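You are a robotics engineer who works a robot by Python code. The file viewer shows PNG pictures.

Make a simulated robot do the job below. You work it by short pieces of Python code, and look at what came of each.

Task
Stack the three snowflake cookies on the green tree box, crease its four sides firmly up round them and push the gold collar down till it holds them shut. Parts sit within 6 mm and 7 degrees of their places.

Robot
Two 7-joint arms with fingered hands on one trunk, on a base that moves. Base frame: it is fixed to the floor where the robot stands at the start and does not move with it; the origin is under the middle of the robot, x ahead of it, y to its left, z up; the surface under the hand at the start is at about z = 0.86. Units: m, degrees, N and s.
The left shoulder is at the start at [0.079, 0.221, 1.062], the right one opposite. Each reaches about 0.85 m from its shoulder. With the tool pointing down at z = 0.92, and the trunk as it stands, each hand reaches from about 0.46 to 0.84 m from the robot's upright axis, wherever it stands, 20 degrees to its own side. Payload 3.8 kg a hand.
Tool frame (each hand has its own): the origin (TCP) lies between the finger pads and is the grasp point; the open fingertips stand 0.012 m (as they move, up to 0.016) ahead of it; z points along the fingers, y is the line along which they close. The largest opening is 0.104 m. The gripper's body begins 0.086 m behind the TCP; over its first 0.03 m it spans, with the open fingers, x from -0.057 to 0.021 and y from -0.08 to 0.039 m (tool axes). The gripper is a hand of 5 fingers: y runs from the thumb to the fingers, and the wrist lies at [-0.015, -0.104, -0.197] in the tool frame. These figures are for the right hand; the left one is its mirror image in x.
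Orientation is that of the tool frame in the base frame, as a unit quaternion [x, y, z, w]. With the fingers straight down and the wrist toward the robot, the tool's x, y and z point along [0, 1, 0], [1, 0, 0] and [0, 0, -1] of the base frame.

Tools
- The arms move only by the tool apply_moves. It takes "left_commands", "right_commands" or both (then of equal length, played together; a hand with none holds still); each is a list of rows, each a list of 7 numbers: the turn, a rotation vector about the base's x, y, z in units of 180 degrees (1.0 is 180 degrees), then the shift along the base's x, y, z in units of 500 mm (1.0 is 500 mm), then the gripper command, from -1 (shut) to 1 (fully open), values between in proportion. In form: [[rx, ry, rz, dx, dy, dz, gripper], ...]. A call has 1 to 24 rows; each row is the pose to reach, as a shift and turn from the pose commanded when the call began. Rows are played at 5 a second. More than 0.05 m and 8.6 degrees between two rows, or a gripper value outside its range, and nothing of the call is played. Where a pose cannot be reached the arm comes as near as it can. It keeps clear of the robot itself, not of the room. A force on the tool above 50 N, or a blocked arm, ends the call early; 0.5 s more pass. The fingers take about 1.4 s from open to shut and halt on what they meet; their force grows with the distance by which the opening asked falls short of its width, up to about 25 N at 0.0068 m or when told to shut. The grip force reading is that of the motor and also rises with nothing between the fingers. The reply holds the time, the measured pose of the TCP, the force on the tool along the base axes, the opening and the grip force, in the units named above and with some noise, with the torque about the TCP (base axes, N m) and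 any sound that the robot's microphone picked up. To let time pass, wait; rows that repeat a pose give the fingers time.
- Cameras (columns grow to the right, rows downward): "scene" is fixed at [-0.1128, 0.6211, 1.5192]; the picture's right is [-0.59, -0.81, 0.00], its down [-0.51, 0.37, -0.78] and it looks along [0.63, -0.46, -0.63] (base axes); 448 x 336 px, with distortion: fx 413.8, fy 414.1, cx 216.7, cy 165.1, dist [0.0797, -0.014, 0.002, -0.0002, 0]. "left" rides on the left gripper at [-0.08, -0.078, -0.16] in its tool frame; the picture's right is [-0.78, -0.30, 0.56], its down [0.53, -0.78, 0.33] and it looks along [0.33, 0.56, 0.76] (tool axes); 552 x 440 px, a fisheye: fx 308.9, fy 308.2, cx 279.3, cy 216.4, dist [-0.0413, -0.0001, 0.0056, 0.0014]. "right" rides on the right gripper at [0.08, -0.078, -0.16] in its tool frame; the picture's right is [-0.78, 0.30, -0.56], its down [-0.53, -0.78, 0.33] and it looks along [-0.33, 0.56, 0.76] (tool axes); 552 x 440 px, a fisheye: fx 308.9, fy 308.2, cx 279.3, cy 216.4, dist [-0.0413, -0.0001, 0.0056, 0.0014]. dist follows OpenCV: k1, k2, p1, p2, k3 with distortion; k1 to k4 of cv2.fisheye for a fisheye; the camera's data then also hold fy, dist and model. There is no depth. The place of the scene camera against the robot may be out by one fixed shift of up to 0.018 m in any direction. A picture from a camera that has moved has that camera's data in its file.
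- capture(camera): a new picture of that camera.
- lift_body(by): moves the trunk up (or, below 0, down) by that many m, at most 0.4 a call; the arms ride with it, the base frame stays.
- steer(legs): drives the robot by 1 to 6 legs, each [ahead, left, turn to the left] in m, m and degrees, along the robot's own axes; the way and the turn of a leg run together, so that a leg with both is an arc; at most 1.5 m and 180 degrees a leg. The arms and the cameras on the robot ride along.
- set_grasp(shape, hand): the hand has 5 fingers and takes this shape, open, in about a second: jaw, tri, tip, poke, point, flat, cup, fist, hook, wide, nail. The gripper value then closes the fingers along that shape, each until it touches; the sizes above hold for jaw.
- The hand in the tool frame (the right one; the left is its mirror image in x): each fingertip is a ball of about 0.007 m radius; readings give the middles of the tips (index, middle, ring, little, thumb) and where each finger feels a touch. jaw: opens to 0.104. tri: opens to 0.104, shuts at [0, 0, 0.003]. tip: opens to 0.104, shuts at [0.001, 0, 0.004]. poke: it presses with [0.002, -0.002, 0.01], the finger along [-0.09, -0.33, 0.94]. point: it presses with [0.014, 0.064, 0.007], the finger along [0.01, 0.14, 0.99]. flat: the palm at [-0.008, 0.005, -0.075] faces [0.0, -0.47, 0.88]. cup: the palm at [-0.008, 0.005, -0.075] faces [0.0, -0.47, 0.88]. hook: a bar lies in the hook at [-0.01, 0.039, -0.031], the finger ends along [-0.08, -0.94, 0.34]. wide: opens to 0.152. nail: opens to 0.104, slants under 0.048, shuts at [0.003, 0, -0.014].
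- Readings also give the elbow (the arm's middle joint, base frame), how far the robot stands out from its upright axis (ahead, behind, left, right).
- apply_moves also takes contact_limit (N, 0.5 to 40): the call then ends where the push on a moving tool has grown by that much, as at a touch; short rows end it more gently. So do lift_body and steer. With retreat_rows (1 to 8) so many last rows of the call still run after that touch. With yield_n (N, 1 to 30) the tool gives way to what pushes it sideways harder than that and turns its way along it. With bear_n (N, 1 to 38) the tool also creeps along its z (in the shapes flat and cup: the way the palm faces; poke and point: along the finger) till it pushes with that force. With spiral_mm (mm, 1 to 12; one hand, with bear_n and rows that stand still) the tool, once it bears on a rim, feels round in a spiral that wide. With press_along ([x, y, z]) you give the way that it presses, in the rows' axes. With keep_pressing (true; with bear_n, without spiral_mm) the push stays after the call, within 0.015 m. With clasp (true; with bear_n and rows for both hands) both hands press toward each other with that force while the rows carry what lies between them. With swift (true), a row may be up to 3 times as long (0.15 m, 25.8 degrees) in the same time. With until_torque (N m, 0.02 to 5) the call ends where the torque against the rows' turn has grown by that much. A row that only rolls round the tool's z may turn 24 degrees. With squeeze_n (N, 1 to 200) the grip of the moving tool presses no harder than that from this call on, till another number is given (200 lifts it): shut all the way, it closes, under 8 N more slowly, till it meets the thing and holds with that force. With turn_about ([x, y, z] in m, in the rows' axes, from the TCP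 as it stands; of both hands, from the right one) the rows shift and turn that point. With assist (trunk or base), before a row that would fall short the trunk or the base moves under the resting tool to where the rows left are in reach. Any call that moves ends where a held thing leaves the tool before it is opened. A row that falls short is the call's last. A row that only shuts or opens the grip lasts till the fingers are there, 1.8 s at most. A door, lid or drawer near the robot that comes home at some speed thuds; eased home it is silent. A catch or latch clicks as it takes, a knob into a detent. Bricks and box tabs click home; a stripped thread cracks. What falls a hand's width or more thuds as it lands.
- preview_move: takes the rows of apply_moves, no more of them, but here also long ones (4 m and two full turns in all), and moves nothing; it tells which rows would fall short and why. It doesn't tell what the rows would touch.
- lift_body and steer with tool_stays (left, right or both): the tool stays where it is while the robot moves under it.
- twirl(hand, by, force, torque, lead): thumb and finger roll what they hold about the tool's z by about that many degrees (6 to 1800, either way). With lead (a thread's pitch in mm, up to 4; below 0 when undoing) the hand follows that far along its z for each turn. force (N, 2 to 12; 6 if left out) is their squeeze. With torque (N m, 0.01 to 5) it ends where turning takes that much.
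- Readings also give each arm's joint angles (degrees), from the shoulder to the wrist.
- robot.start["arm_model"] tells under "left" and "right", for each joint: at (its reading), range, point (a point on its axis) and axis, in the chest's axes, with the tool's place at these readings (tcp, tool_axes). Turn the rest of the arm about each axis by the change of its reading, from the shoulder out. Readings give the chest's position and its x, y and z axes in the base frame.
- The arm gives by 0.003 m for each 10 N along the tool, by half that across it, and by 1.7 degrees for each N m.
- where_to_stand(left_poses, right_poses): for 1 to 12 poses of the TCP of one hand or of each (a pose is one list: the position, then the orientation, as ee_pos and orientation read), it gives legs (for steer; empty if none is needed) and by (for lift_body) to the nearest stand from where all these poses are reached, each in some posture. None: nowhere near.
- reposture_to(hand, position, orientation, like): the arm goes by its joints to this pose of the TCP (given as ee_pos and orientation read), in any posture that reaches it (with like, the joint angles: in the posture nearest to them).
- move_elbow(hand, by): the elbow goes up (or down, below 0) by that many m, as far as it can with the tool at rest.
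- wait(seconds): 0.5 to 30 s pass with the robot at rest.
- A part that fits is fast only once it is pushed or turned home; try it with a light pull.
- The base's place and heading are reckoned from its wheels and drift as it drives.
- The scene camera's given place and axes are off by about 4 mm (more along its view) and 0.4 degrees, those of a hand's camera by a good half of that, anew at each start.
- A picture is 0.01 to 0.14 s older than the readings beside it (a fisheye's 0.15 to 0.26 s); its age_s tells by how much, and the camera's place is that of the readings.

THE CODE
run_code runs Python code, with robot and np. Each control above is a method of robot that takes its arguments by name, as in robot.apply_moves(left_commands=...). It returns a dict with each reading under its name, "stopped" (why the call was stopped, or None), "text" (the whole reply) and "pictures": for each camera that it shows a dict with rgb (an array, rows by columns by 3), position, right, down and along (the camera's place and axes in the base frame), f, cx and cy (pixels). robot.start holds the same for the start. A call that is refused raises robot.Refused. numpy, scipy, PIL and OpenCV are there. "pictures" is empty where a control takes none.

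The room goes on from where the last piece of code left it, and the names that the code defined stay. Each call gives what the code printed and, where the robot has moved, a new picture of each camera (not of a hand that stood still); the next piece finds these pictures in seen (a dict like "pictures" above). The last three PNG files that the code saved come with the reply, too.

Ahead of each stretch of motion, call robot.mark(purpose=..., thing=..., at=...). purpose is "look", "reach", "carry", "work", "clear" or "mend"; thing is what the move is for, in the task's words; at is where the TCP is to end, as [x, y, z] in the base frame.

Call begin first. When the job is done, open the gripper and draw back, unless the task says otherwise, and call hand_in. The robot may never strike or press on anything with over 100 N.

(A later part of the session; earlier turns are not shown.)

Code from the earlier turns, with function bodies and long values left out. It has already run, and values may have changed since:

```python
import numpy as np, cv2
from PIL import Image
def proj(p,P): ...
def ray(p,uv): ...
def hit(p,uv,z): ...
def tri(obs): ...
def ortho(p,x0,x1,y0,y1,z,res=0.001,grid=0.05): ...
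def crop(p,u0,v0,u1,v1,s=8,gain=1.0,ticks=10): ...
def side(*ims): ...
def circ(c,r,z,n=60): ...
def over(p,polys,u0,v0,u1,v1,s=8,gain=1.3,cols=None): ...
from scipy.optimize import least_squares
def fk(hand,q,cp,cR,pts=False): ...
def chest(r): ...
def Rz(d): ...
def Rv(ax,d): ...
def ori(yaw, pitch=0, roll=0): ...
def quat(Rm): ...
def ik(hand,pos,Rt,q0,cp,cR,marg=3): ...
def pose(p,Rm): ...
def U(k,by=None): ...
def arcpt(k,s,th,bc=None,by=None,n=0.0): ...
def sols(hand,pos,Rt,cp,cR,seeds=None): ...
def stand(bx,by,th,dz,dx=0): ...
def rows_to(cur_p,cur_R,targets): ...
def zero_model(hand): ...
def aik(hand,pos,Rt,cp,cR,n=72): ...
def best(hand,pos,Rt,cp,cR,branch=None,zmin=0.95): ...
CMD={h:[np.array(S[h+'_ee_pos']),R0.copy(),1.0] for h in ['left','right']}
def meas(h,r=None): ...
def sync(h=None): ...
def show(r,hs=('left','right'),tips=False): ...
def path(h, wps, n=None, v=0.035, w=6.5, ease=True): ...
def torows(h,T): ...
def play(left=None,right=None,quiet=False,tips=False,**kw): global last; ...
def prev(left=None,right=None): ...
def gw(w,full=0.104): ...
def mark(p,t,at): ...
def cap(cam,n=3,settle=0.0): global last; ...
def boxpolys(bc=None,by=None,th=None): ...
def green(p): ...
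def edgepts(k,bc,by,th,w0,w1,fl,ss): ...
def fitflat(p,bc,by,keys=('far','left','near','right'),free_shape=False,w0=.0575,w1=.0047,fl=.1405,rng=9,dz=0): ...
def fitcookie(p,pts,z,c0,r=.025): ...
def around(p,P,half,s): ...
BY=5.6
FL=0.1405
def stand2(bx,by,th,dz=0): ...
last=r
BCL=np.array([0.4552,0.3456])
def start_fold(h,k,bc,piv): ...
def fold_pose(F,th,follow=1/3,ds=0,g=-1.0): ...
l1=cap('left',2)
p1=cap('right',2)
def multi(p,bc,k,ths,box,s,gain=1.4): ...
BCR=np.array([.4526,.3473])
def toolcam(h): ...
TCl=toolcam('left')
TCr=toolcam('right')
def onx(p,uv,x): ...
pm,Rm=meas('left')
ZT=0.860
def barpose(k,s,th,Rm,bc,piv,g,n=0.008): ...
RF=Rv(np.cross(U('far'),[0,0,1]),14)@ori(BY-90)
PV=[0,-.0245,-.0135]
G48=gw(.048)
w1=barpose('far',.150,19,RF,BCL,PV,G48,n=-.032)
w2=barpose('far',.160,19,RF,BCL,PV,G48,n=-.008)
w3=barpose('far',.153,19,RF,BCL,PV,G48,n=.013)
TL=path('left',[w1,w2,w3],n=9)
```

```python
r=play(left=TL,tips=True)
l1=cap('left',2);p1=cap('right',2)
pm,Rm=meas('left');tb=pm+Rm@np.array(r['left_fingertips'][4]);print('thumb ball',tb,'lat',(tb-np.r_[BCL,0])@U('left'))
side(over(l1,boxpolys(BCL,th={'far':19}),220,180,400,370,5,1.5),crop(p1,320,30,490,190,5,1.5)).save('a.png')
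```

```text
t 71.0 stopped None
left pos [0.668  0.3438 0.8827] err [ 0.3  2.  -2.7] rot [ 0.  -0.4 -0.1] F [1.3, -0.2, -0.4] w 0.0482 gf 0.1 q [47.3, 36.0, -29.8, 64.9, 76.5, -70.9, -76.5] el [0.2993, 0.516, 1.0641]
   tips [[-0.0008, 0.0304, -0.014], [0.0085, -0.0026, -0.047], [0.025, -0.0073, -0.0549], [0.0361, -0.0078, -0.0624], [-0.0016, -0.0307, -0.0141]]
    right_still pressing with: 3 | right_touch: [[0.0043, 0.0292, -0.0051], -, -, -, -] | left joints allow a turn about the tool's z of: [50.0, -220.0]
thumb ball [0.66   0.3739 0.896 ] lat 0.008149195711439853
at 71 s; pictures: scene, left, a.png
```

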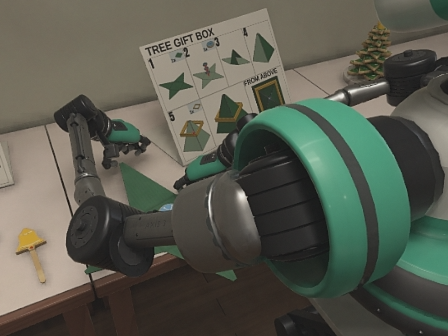

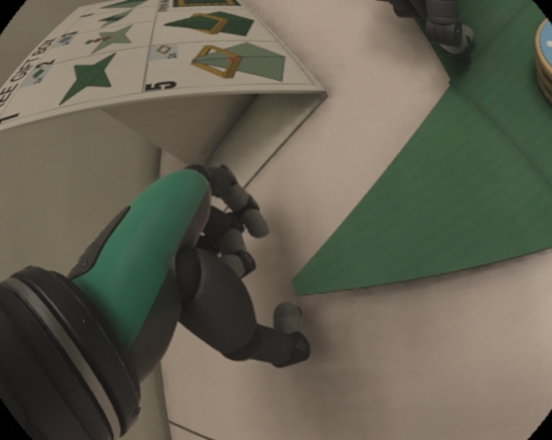

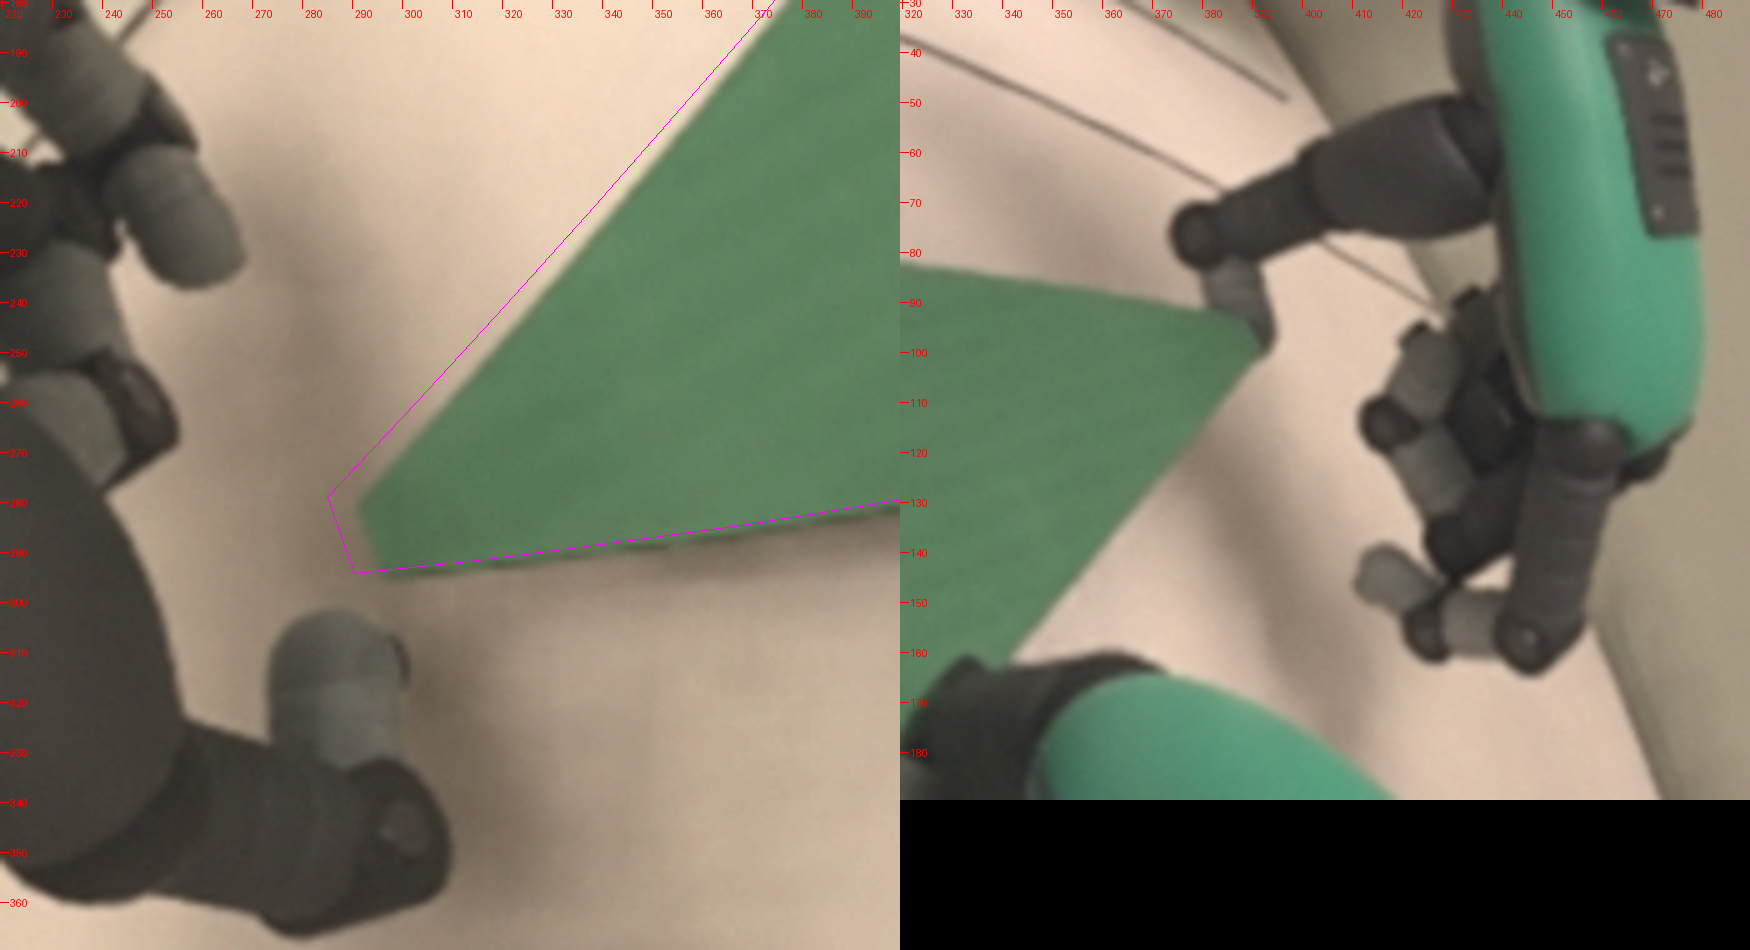

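```python
PV=[0,-.026,-.014];SB=.114
mark('work','far side of the tree box',barpose('far',SB,135,RF,BCL,PV,G48)[0])
TL=[barpose('far',s,t,RF,BCL,PV,G48,n=n) for s,t,n in [(.146,19,.013),(.133,19,.013),(.121,19.5,.012),(.115,22,.01),(SB,27,.008),(SB,33,.008),(SB,40,.008),(SB,47,.008),(SB,52,.008),(SB,55,.008)]]
r=play(left=TL,tips=True)
l1=cap('left',2);p1=cap('right',2)
side(over(l1,boxpolys(BCL,th={'far':55}),200,120,550,440,3,1.4),over(p1,boxpolys(BCR,th={'far':55}),180,0,480,260,3,1.4)).save('a.png')
```

```text
t 73.5 stopped None
left pos [0.5917 0.3323 0.934 ] err [ 0.3 -0.5 -2.2] rot [ 0.  -0.4 -0.1] F [1.0, 0.1, -0.2] w 0.0476 gf 0.0 q [35.5, 47.5, -24.8, 93.7, 77.9, -72.7, -60.1] el [0.254, 0.5724, 1.0616]
   tips [[-0.0008, 0.0304, -0.014], [0.0085, -0.0026, -0.047], [0.025, -0.0073, -0.0549], [0.0361, -0.0078, -0.0624], [-0.0012, -0.031, -0.0141]]
    left_touch: [-, -, -, -, [-0.0043, -0.0396, -0.022]] | right_still pressing with: 3 | right_touch: [[0.0037, 0.0291, -0.0045], -, -, -, -] | left joints allow a turn about the tool's z of: [140.0, -190.0]
at 73 s; pictures: scene, left, a.png
```

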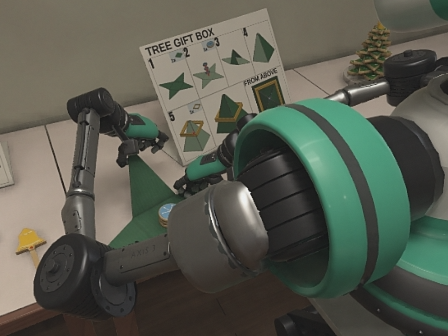

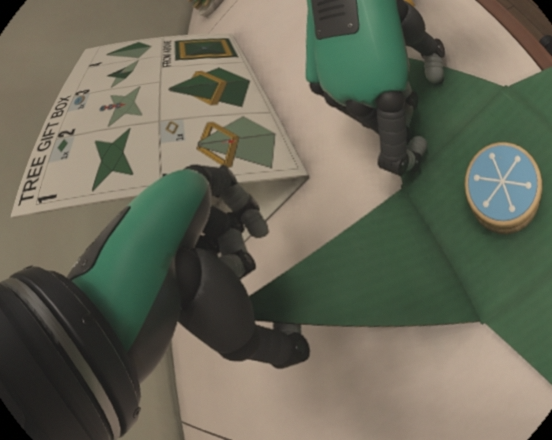

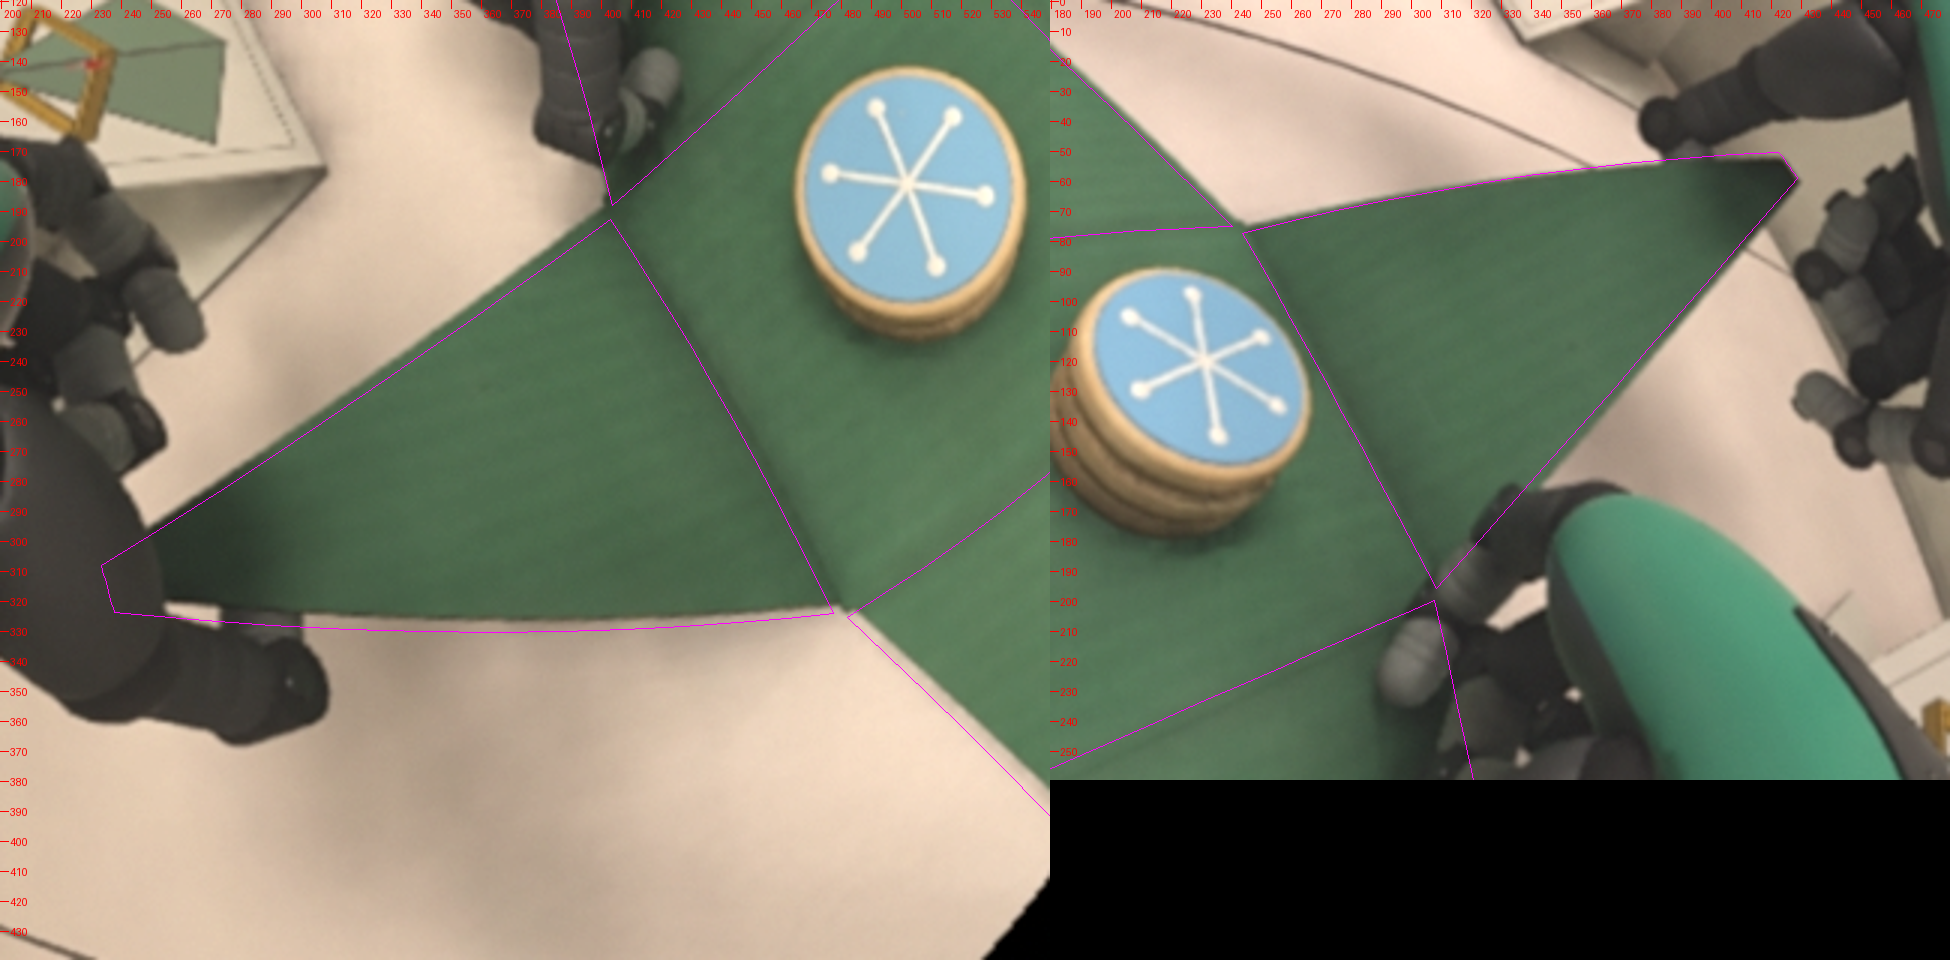

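```python
lb=l1;sync('right');p=CMD['right'][0]
mark('clear','tree box',p+[0,0,.007])
r=play(right=[(p+[0,0,z],CMD['right'][1],gw(.05)) for z in (.003,.0065,.007,.007)],tips=True)
l1=cap('left',2);p1=cap('right',2)
d=np.abs(l1['rgb'].astype(int)-lb['rgb'].astype(int)).sum(2)
side(Image.fromarray(np.clip(d*3,0,255).astype(np.uint8)).convert('RGB').resize((828,660)),over(p1,boxpolys(BCR,th={'far':55}),0,0,480,420,2,1.4)).save('a.png')
```

```text
t 74.5 stopped None
right pos [0.4629 0.2542 0.8626] err [-0.2 -0.3 -2. ] rot [-0.1  0.2 -0. ] F [-0.1, 0.0, 0.1] w 0.0501 gf 0.0 q [76.4, 12.4, -99.0, 93.7, -133.8, 49.8, -135.4] el [0.2841, -0.1253, 1.1349]
   tips [[0.0013, 0.032, -0.0118], [-0.0094, -0.0042, -0.0469], [-0.0248, -0.0072, -0.0551], [-0.0381, -0.0079, -0.0621], [0.0013, -0.0328, -0.0131]]
    left_touch: [-, -, -, -, [-0.005, -0.038, -0.0225]] | right joints allow a turn about the tool's z of: [100.0, -20.0]
at 75 s; pictures: scene, right, a.png
```

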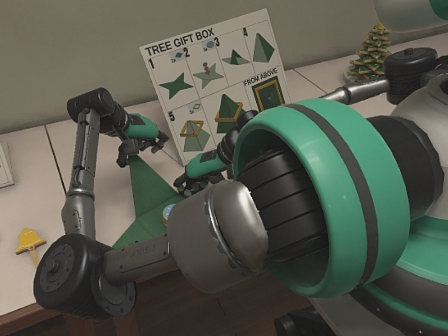

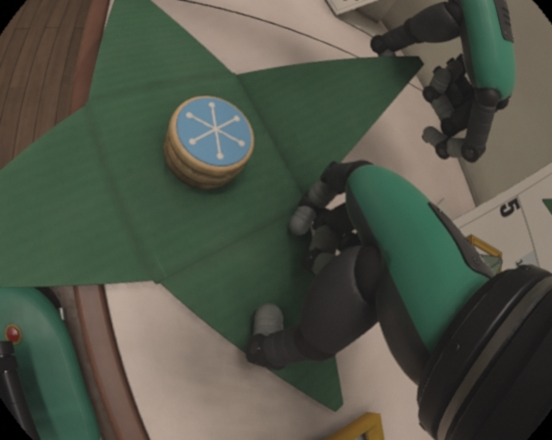

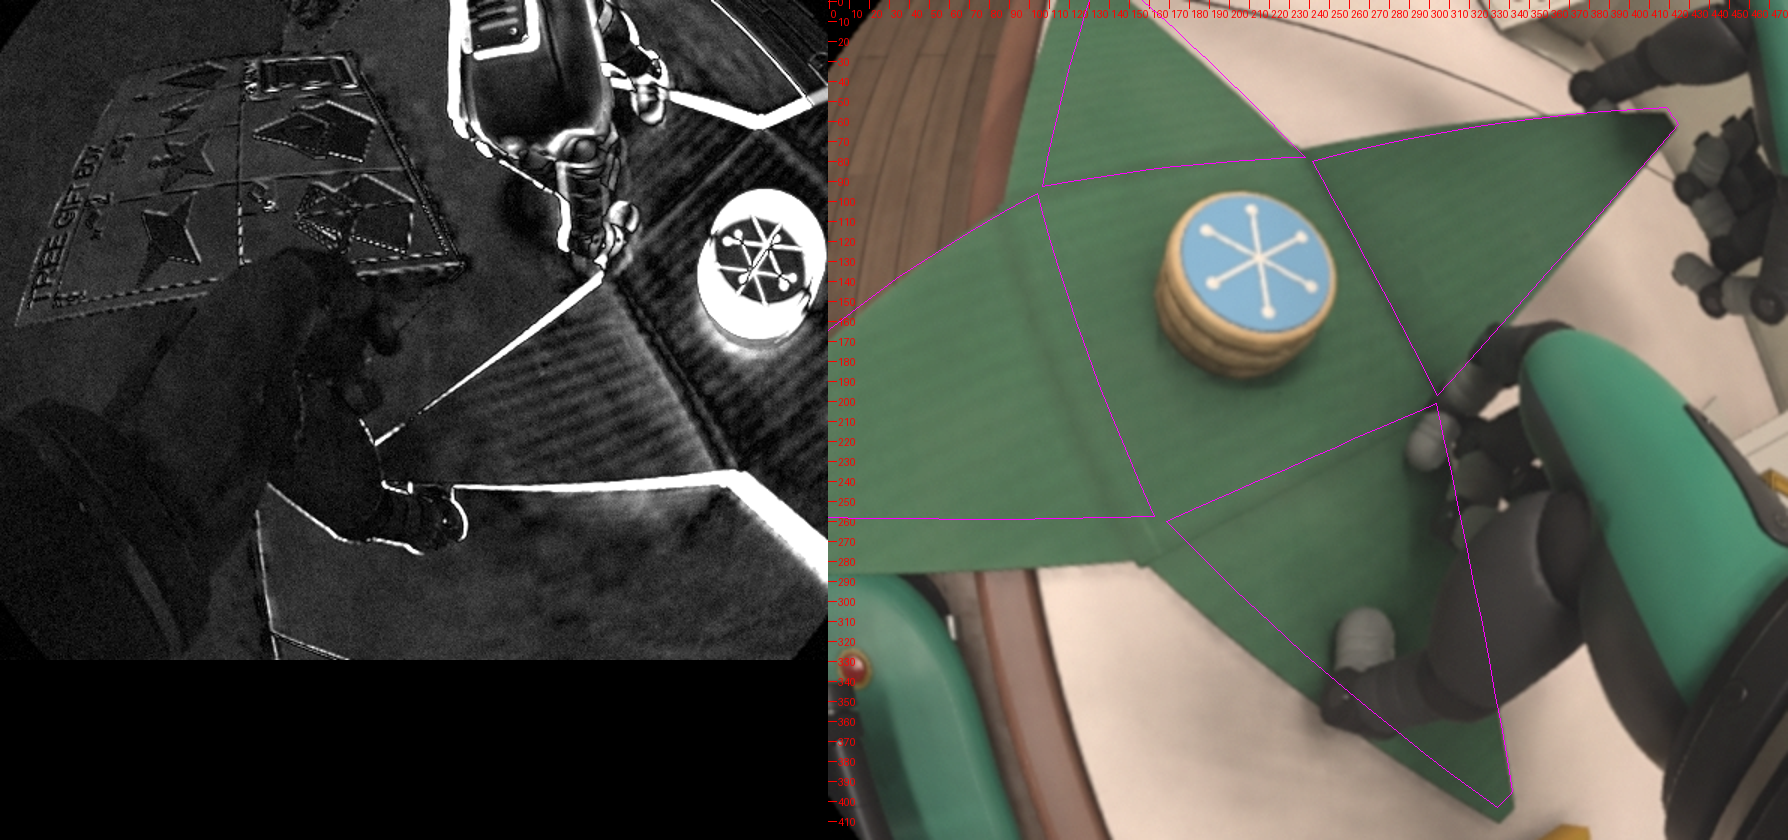

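```python
mark('mend','tree box',[.463,.255,.857])
p=CMD['right'][0].copy()
r=play(right=[(p+[0,0,z],CMD['right'][1],gw(.05)) for z in (-.003,-.006)],quiet=True)
r=play(right=[(CMD['right'][0],CMD['right'][1],gw(.05))]*5,bear_n=4,keep_pressing=True,tips=True)
l1=cap('left',2);p1=cap('right',2)
fr_=fitflat(p1,BCR-[.008,0],BY,keys=('left','near','right'),w0=.0592,fl=.141,rng=12);fl_=fitflat(l1,BCL-[.008,0],BY,keys=('left','near','right'),w0=.058,rng=12);print(fr_,fl_)
side(over(l1,boxpolys(fl_[0][:2],fl_[0][2],th={'far':50}),200,20,550,440,2,1.4),over(p1,boxpolys(fr_[0][:2],fr_[0][2],th={'far':50}),0,0,480,420,2,1.4)).save('a.png')
```

```text
t 76.7 stopped None
right pos [0.4632 0.2558 0.8581] err [0. 0. 0.] rot [-0.1  0.  -0.2] F [-1.3, -0.8, 5.4] w 0.05 gf 0.2 q [75.8, 12.0, -99.3, 92.8, -134.4, 49.1, -135.3] el [0.2827, -0.1243, 1.1294]
   tips [[0.0013, 0.032, -0.0118], [-0.0094, -0.0042, -0.0469], [-0.0248, -0.0072, -0.0551], [-0.0381, -0.0079, -0.0621], [-0.0008, -0.033, -0.013]]
    left_mean force: [0.54, 0.45, -0.25] | left_touch: [-, -, -, -, [-0.0048, -0.0366, -0.0217]] | right_mean force: [-0.48, -0.57, 3.45] | right_still pressing with: 4 | right_touch: [[0.0036, 0.0306, -0.0044], -, -, -, [-0.0032, -0.0273, -0.0043]] | right joints allow a turn about the tool's z of: [100.0, -20.0]
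(array([0.4424, 0.3431, 6.2372, 0.0592, 0.0047, 0.141 ]), 18, np.float64(0.14)) (array([ 0.4322,  0.3638, 10.5908,  0.058 ,  0.0047,  0.1405]), 1, np.float64(0.0))
at 77 s; pictures: scene, right, a.png
```

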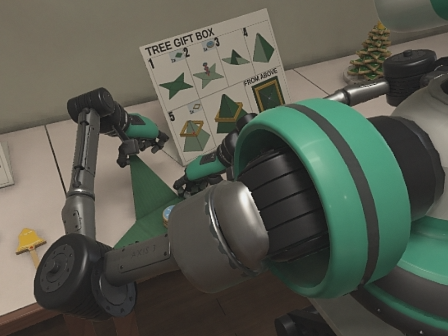

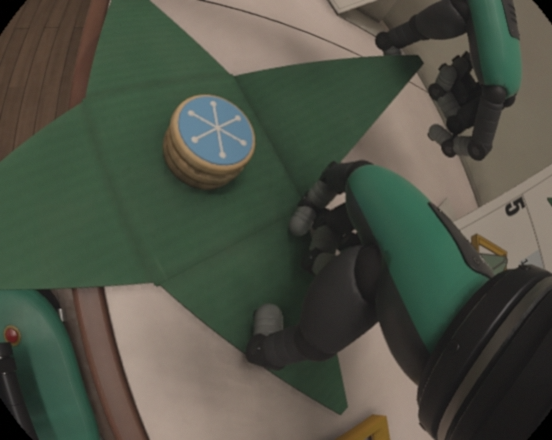

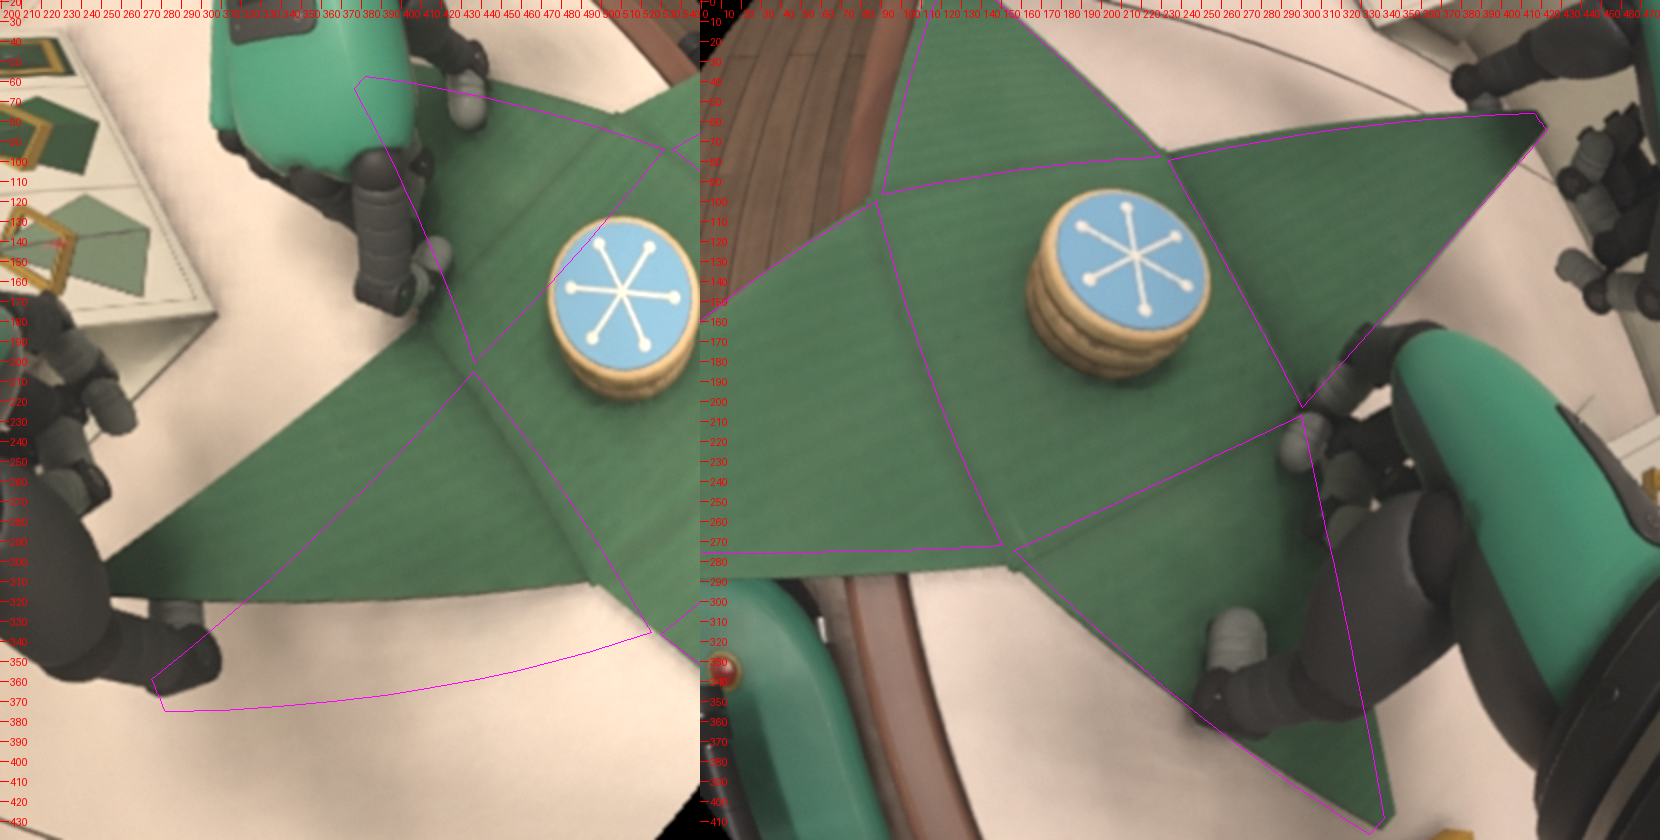

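```python
def corners(bc,by,z=None):
    z=ZT+.001 if z is None else z
    return {n:np.r_[bc,z]+.059*(U(a,by)+U(b,by)) for n,a,b in [('FL','far','left'),('FR','far','right'),('NL','near','left'),('NR','near','right')]}
def fitpts(p,obs,bc,by,z=None):
    names=list(obs);P=hit(p,[obs[n] for n in names],ZT+.001 if z is None else z)[:,:2]
    def mod(x):
        C=corners(x[:2],x[2])
        for k in ['far','left','near','right']:C[k]=arcpt(k,FL,0,x[:2],x[2])
        return np.array([C[n][:2] for n in names])
    s=least_squares(lambda x:(mod(x)-P).ravel()*1000,[bc[0],bc[1],by],x_scale=[.001,.001,.5]);return s.x,s.fun.round(1)
old=dict(p1);old['position']=p1['position']+np.array([-.0004,-.0005,-.0015])
print('before R',fitpts(old,{'NR':(174.5,264),'NL':(107,91),'FL':(245,75.5),'right':(347.5,402)},BCR,BY))
print('now R',fitpts(p1,{'NR':(157.5,283.5),'NL':(85.5,101),'FL':(233.5,75),'right':(343.5,411)},BCR,BY))
print('before L',fitpts(lb,{'NR':(506,86),'FL':(480,322.5),'FR':(400,188)},BCL,BY))
print('now L',fitpts(l1,{'NR':(508,77),'FL':(497.5,311.5)},BCL,BY))
side(crop(l1,380,40,552,340,3,1.4),crop(p1,60,50,360,430,2,1.4)).save('a.png')
```

```text
before R (array([0.4549, 0.3449, 5.7405]), array([-1.2,  0.1, -0.5,  0.5,  0.8, -0.2,  0.9, -0.5]))
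now R (array([0.4434, 0.3418, 7.4228]), array([ 1.2,  1.7,  1.3,  0.1, -2.6, -3.4,  0.2,  1.6]))
before L (array([0.4535, 0.3424, 6.1163]), array([ 1.7,  0.5, -0.3, -0.1, -1.4, -0.5]))
now L (array([0.442 , 0.339 , 8.3144]), array([ 0.2,  0.3, -0.2, -0.3]))
at 77 s; pictures: a.png
```

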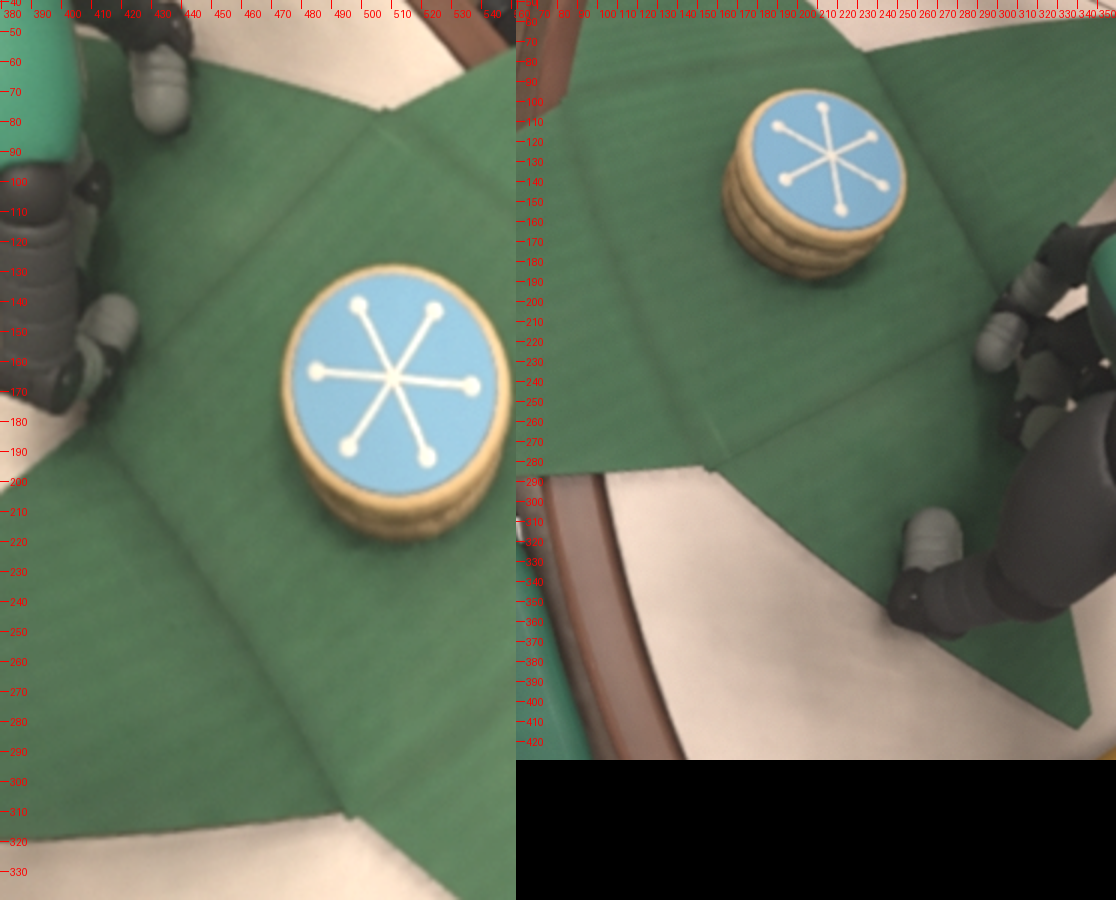

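```python
def caps(h,shape='nail',w=.048):
    a=w/2+.007
    C=[]
    if shape=='nail':
        C+=[((0,-a,-.014),(0,-a-.02,-.015),.008),((0,-a-.02,-.015),(0,-a-.017,-.05),.0095),((0,-a-.017,-.055),(-.005,-.035,-.1),.017)]
        C+=[((0,a,-.014),(0,a+.015,-.013),.0075),((0,a+.015,-.013),(.003,a+.028,-.031),.008),((.003,a+.028,-.031),(.006,.038,-.075),.0095)]
    for x,dz in ((-.010,0),(-.026,-.006),(-.042,-.014)):
        C+=[((x,-.004,-.047+dz),(x,.005,-.028+dz),.007),((x,.005,-.028+dz),(x,.028,-.026+dz),.0075),((x,.028,-.026+dz),(x-.002,.036,-.072+dz/2),.009)]
    for x in (.008,-.015,-.042): C+=[((x,.028,-.078),(x*.8-.003,-.025,-.118),.016)]
    C+=[((-.015,-.052,-.128),(-.015,-.104,-.197),.042),((.083,-.084,-.168),(.088,-.092,-.18),.022),((.085,-.088,-.175),(0,-.08,-.17),.012)]
    s=np.array([1 if h=='right' else -1,1,1])
    P=[];Rr=[]
    for a_,b_,r_ in C:
        n=max(2,int(np.linalg.norm(np.subtract(a_,b_))/.006)+1);P.append(np.linspace(np.array(a_)*s,np.array(b_)*s,n));Rr.append(np.full(n,r_))
    return np.concatenate(P),np.concatenate(Rr)
def handpts(h,pos,Rm,cp_=None,**k):
    P,Rr=cp_ if cp_ is not None else caps(h,**k);return pos+P@Rm.T,Rr,P
def hh(A,B):
    D=np.linalg.norm(A[0][:,None]-B[0][None],axis=2)-A[1][:,None]-B[1][None];i,j=np.unravel_index(D.argmin(),D.shape);return round(D.min()*1000),A[2][i].round(3),B[2][j].round(3)
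def flapcloud(k,th,bc,by=None):
    u=U(k,by);v=np.array([-u[1],u[0],0]);out=[]
    for s in np.linspace(0,FL,40):
        w=.058+(.0045-.058)*s/FL;out+= [arcpt(k,s,th,bc,by)+v*t for t in np.linspace(-w,w,max(2,int(w/.002)))]
    P=np.array(out);return P,np.zeros(len(P)),P
pr_=CMD['right'][0]+[.0115,.003,0];Rr0=ori(42)
for nm,Rm in [('as is',Rr0),('roll15',ori(42,0,15)),('roll25',ori(42,0,25)),('yaw20 roll20',ori(20,0,20)),('yaw70',ori(70))]:
    pos=pr_+Rr0@np.array([0,0,-.0125])-Rm@np.array([0,0,-.0125]);B=handpts('right',pos,Rm)
    print(nm,'low',round((B[0][:,2]-B[1]).min()-ZT,4),[hh(handpts('left',*barpose('far',SB,t,RF,BCL,PV,G48)[:2]),B)[0] for t in (55,80,100,115,125,136)],hh(handpts('left',*barpose('far',SB,136,RF,BCL,PV,G48)[:2]),B)[1:])
    print('   ik',best('right',pos,Rm,*chest(last),1)[:2])
```

```text
as is low 0.0031 [48, 32, 13, -7, -14, -2] (array([-0.003,  0.059, -0.031]), array([ 0.004, -0.02 , -0.114]))
   ik (np.float64(32.69375088883373), array([  77.7401,   10.3675, -100.8998,   89.5421, -131.3062,   46.5373, -136.5606]))
roll15 low 0.0031 [52, 35, 13, 6, 10, 21] (array([-0.003,  0.059, -0.031]), array([ 0.005, -0.011, -0.107]))
   ik (np.float64(29.19639006007239), array([  88.744 ,    9.8487, -114.3945,   84.9981, -102.3989,   25.4356, -142.8036]))
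roll25 low 0.0031 [55, 34, 19, 18, 26, 36] (array([-0.003,  0.059, -0.031]), array([ 0.005, -0.006, -0.103]))
   ik (np.float64(11.663261699392933), array([ 101.5654,    0.8238, -135.3367,   80.5269,  -10.2819,    9.697 ,  149.1391]))
yaw20 roll20 low 0.0031 [61, 38, 21, 14, 13, 18] (array([-0.003,  0.059, -0.031]), array([-0.015, -0.052, -0.128]))
   ik (np.float64(29.22581259805611), array([  88.3891,   10.9976, -115.2884,   92.2161, -134.7742,   32.479 ,  -92.3364]))
yaw70 low 0.0031 [44, 20, 9, -5, -11, 3] (array([-0.   ,  0.046, -0.013]), array([ 0.006,  0.009, -0.093]))
   ik (np.float64(20.46494164495573), array([  37.5033,   -2.5351,  -47.3613,   80.6915, -138.0837,   73.1198,  149.373 ]))
at 77 s; pictures: none, as the robot has not moved
```

```python
def smooth(x):x=np.clip(x,0,1);return x*x*(3-2*x)
def RFar(t,pit,rol=14):return Rv(np.cross(U('far'),[0,0,1]),14+(rol-14)*smooth((t-70)/60))@ori(BY-90,pit*smooth((t-70)/45))
for nm,Rm in [('as is',Rr0),('roll10',ori(36,0,10))]:
  for pit,rol in [(20,14),(28,14),(28,0)]:
    pos=pr_+Rr0@np.array([0,0,-.0125])-Rm@np.array([0,0,-.0125]);B=handpts('right',pos,Rm)
    ths=(55,80,100,115,125,136)
    HP=[handpts('left',*barpose('far',SB,t,RFar(t,pit,rol),BCL,PV,G48)[:2]) for t in ths]
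    def nothumb(A):m=~((A[2][:,1]<-.02)&(A[2][:,2]>-.02));return A[0][m],A[1][m],A[2][m]
    print(nm,pit,rol,[hh(A,B)[0] for A in HP],'flap',[hh(nothumb(A),flapcloud('far',t,BCL))[0] for A,t in zip(HP,ths)],best('left',*barpose('far',SB,136,RFar(136,pit,rol),BCL,PV,G48)[:2],*chest(last),-1)[0].round())
```

```text
as is 20 14 [48, 34, 27, 12, 5, 6] flap [2, 3, 4, 3, 3, 3] 22.0
as is 28 14 [48, 34, 31, 21, 13, 14] flap [2, 3, 3, 2, 1, 1] 25.0
as is 28 0 [48, 34, 34, 24, 14, 10] flap [2, 3, 3, 1, 1, 1] 32.0
roll10 20 14 [55, 37, 26, 20, 18, 21] flap [2, 3, 4, 3, 3, 3] 22.0
roll10 28 14 [55, 38, 32, 29, 26, 29] flap [2, 3, 3, 2, 1, 1] 25.0
roll10 28 0 [55, 38, 34, 30, 25, 25] flap [2, 3, 3, 1, 1, 1] 32.0
at 77 s; pictures: none, as the robot has not moved
```

```python
mark('mend','tree box',pr_)
p0=CMD['right'][0];R1=ori(40,0,8)
ball=p0+Rr0@np.array([0,0,-.0125])
p1_=ball+np.array([.0135,.0028,0])+np.array([.0007,-.0008,0])-R1@np.array([0,0,-.0125])
TR=path('right',[(p1_,R1,None)],n=6);TR+=[TR[-1]]
r=play(right=TR,bear_n=4,press_along=[0,0,-1],keep_pressing=True,tips=True)
l1=cap('left',2);p1=cap('right',2)
d=np.abs(l1['rgb'].astype(int)-lb['rgb'].astype(int)).sum(2)
side(Image.fromarray(np.clip(d*3,0,255).astype(np.uint8)).convert('RGB').resize((828,660)),over(p1,boxpolys(np.array([.4549,.3449]),th={'far':55}),0,0,480,420,2,1.4)).save('a.png')
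```

```text
t 78.4 stopped None
right pos [0.4755 0.26   0.8571] err [0. 0. 0.] rot [-0.3  0.2  0.2] F [-0.7, 0.1, 3.0] w 0.05 gf 0.0 q [74.7, 12.6, -97.1, 87.7, -124.1, 43.3, -141.1] el [0.2795, -0.127, 1.1285]
   tips [[-0.0001, 0.0318, -0.0123], [-0.0094, -0.0042, -0.0469], [-0.0248, -0.0072, -0.0551], [-0.0381, -0.0079, -0.0621], [0.0006, -0.0334, -0.0134]]
    left_touch: [-, -, -, -, [-0.0051, -0.0365, -0.0211]] | right_still pressing with: 4 | right_touch: [[0.0005, 0.0284, -0.0044], -, -, -, [-0.0023, -0.0277, -0.0051]] | right joints allow a turn about the tool's z of: [100.0, -10.0]
at 78 s; pictures: scene, right, a.png
```

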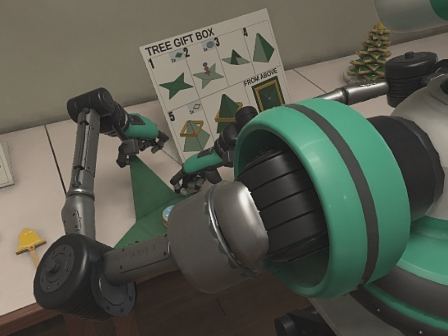

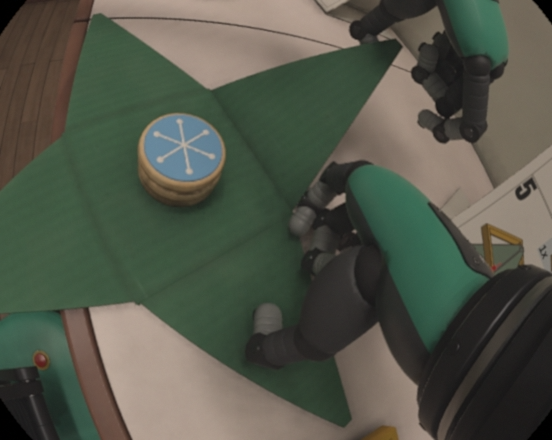

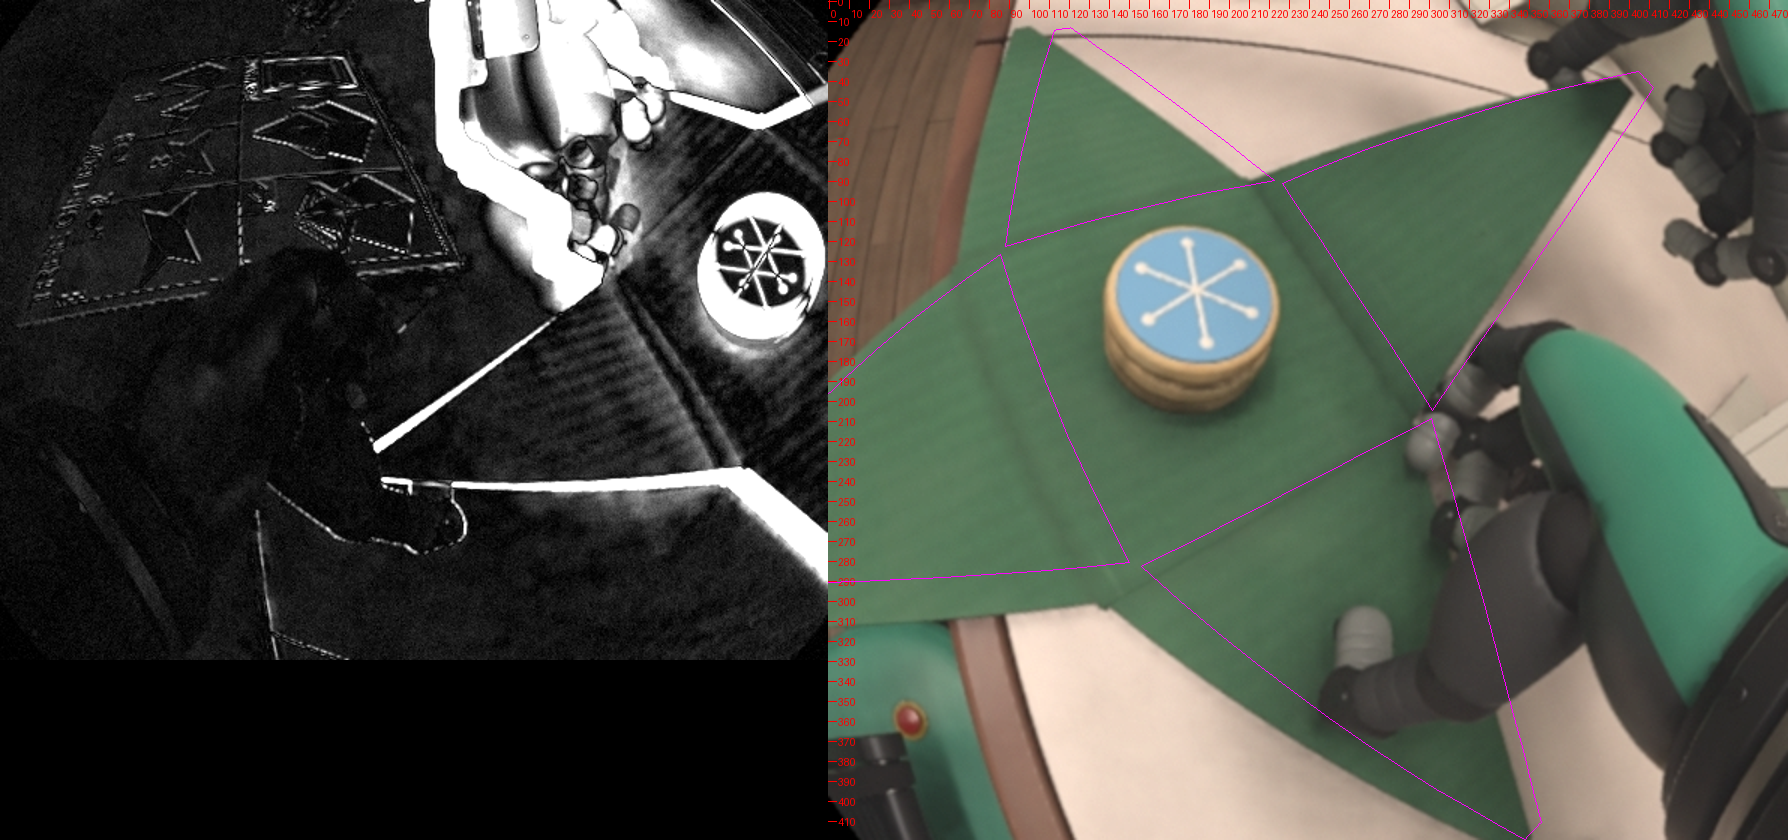

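```python
print('now R',fitpts(p1,{'NR':(138,303),'NL':(64.5,135),'FL':(210.5,89.5),'right':(348,425),'left':(97,13.5)},BCR,BY))
def fit3(views,bc,by,th0):
    # views: list of (picture,{name:uv}); fit centre, yaw, far angle, and a lift of the left edge
    def mod(x,n):
        C=corners(x[:2],x[2])
        C['ftip']=arcpt('far',FL,x[3],x[:2],x[2]);C['right']=arcpt('right',FL,0,x[:2],x[2]);C['left']=arcpt('left',FL,0,x[:2],x[2])
        P=C[n].copy()
        if n in('FL','NL'):P[2]+=x[4]
        if n=='ftip':
            v=U('left',x[2]);P+=np.array([0,0,x[4]/2])-v*x[4]/.118*(P[2]-ZT)
        return P
    f=lambda x:np.concatenate([proj(p,mod(x,n))-uv for p,o in views for n,uv in o.items()])
    s=least_squares(f,[bc[0],bc[1],by,th0,0],x_scale=[.001,.001,.5,.5,.001]);return s.x,s.fun.round(1)
x,e=fit3([(p1,{'NR':(138,303),'NL':(64.5,135),'FL':(210.5,89.5),'right':(348,425),'ftip':(399.5,43)}),(l1,{'NR':(508,77),'FL':(497.5,310)})],[.4434,.3418],8,50);print(x,e)
side(over(l1,boxpolys(x[:2],x[2],th={'far':x[3]}),200,40,550,400,3,1.4),over(p1,boxpolys(x[:2],x[2],th={'far':x[3]}),30,0,460,430,2,1.4)).save('a.png')
```

```text
now R (array([0.4417, 0.3438, 7.5392]), array([ 0.7,  3.4,  0.8,  1.6, -2.2, -0.8, -0. ,  4. ,  0.7, -8.2]))
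[ 0.4411  0.3401  7.811  50.2554  0.0025] [ 1.1  0.7 -0.   0.4 -0.7  1.8  0.1 -0.7  1.6  0.4  2.6  0.3  0.8  1.5]
at 78 s; pictures: a.png
```

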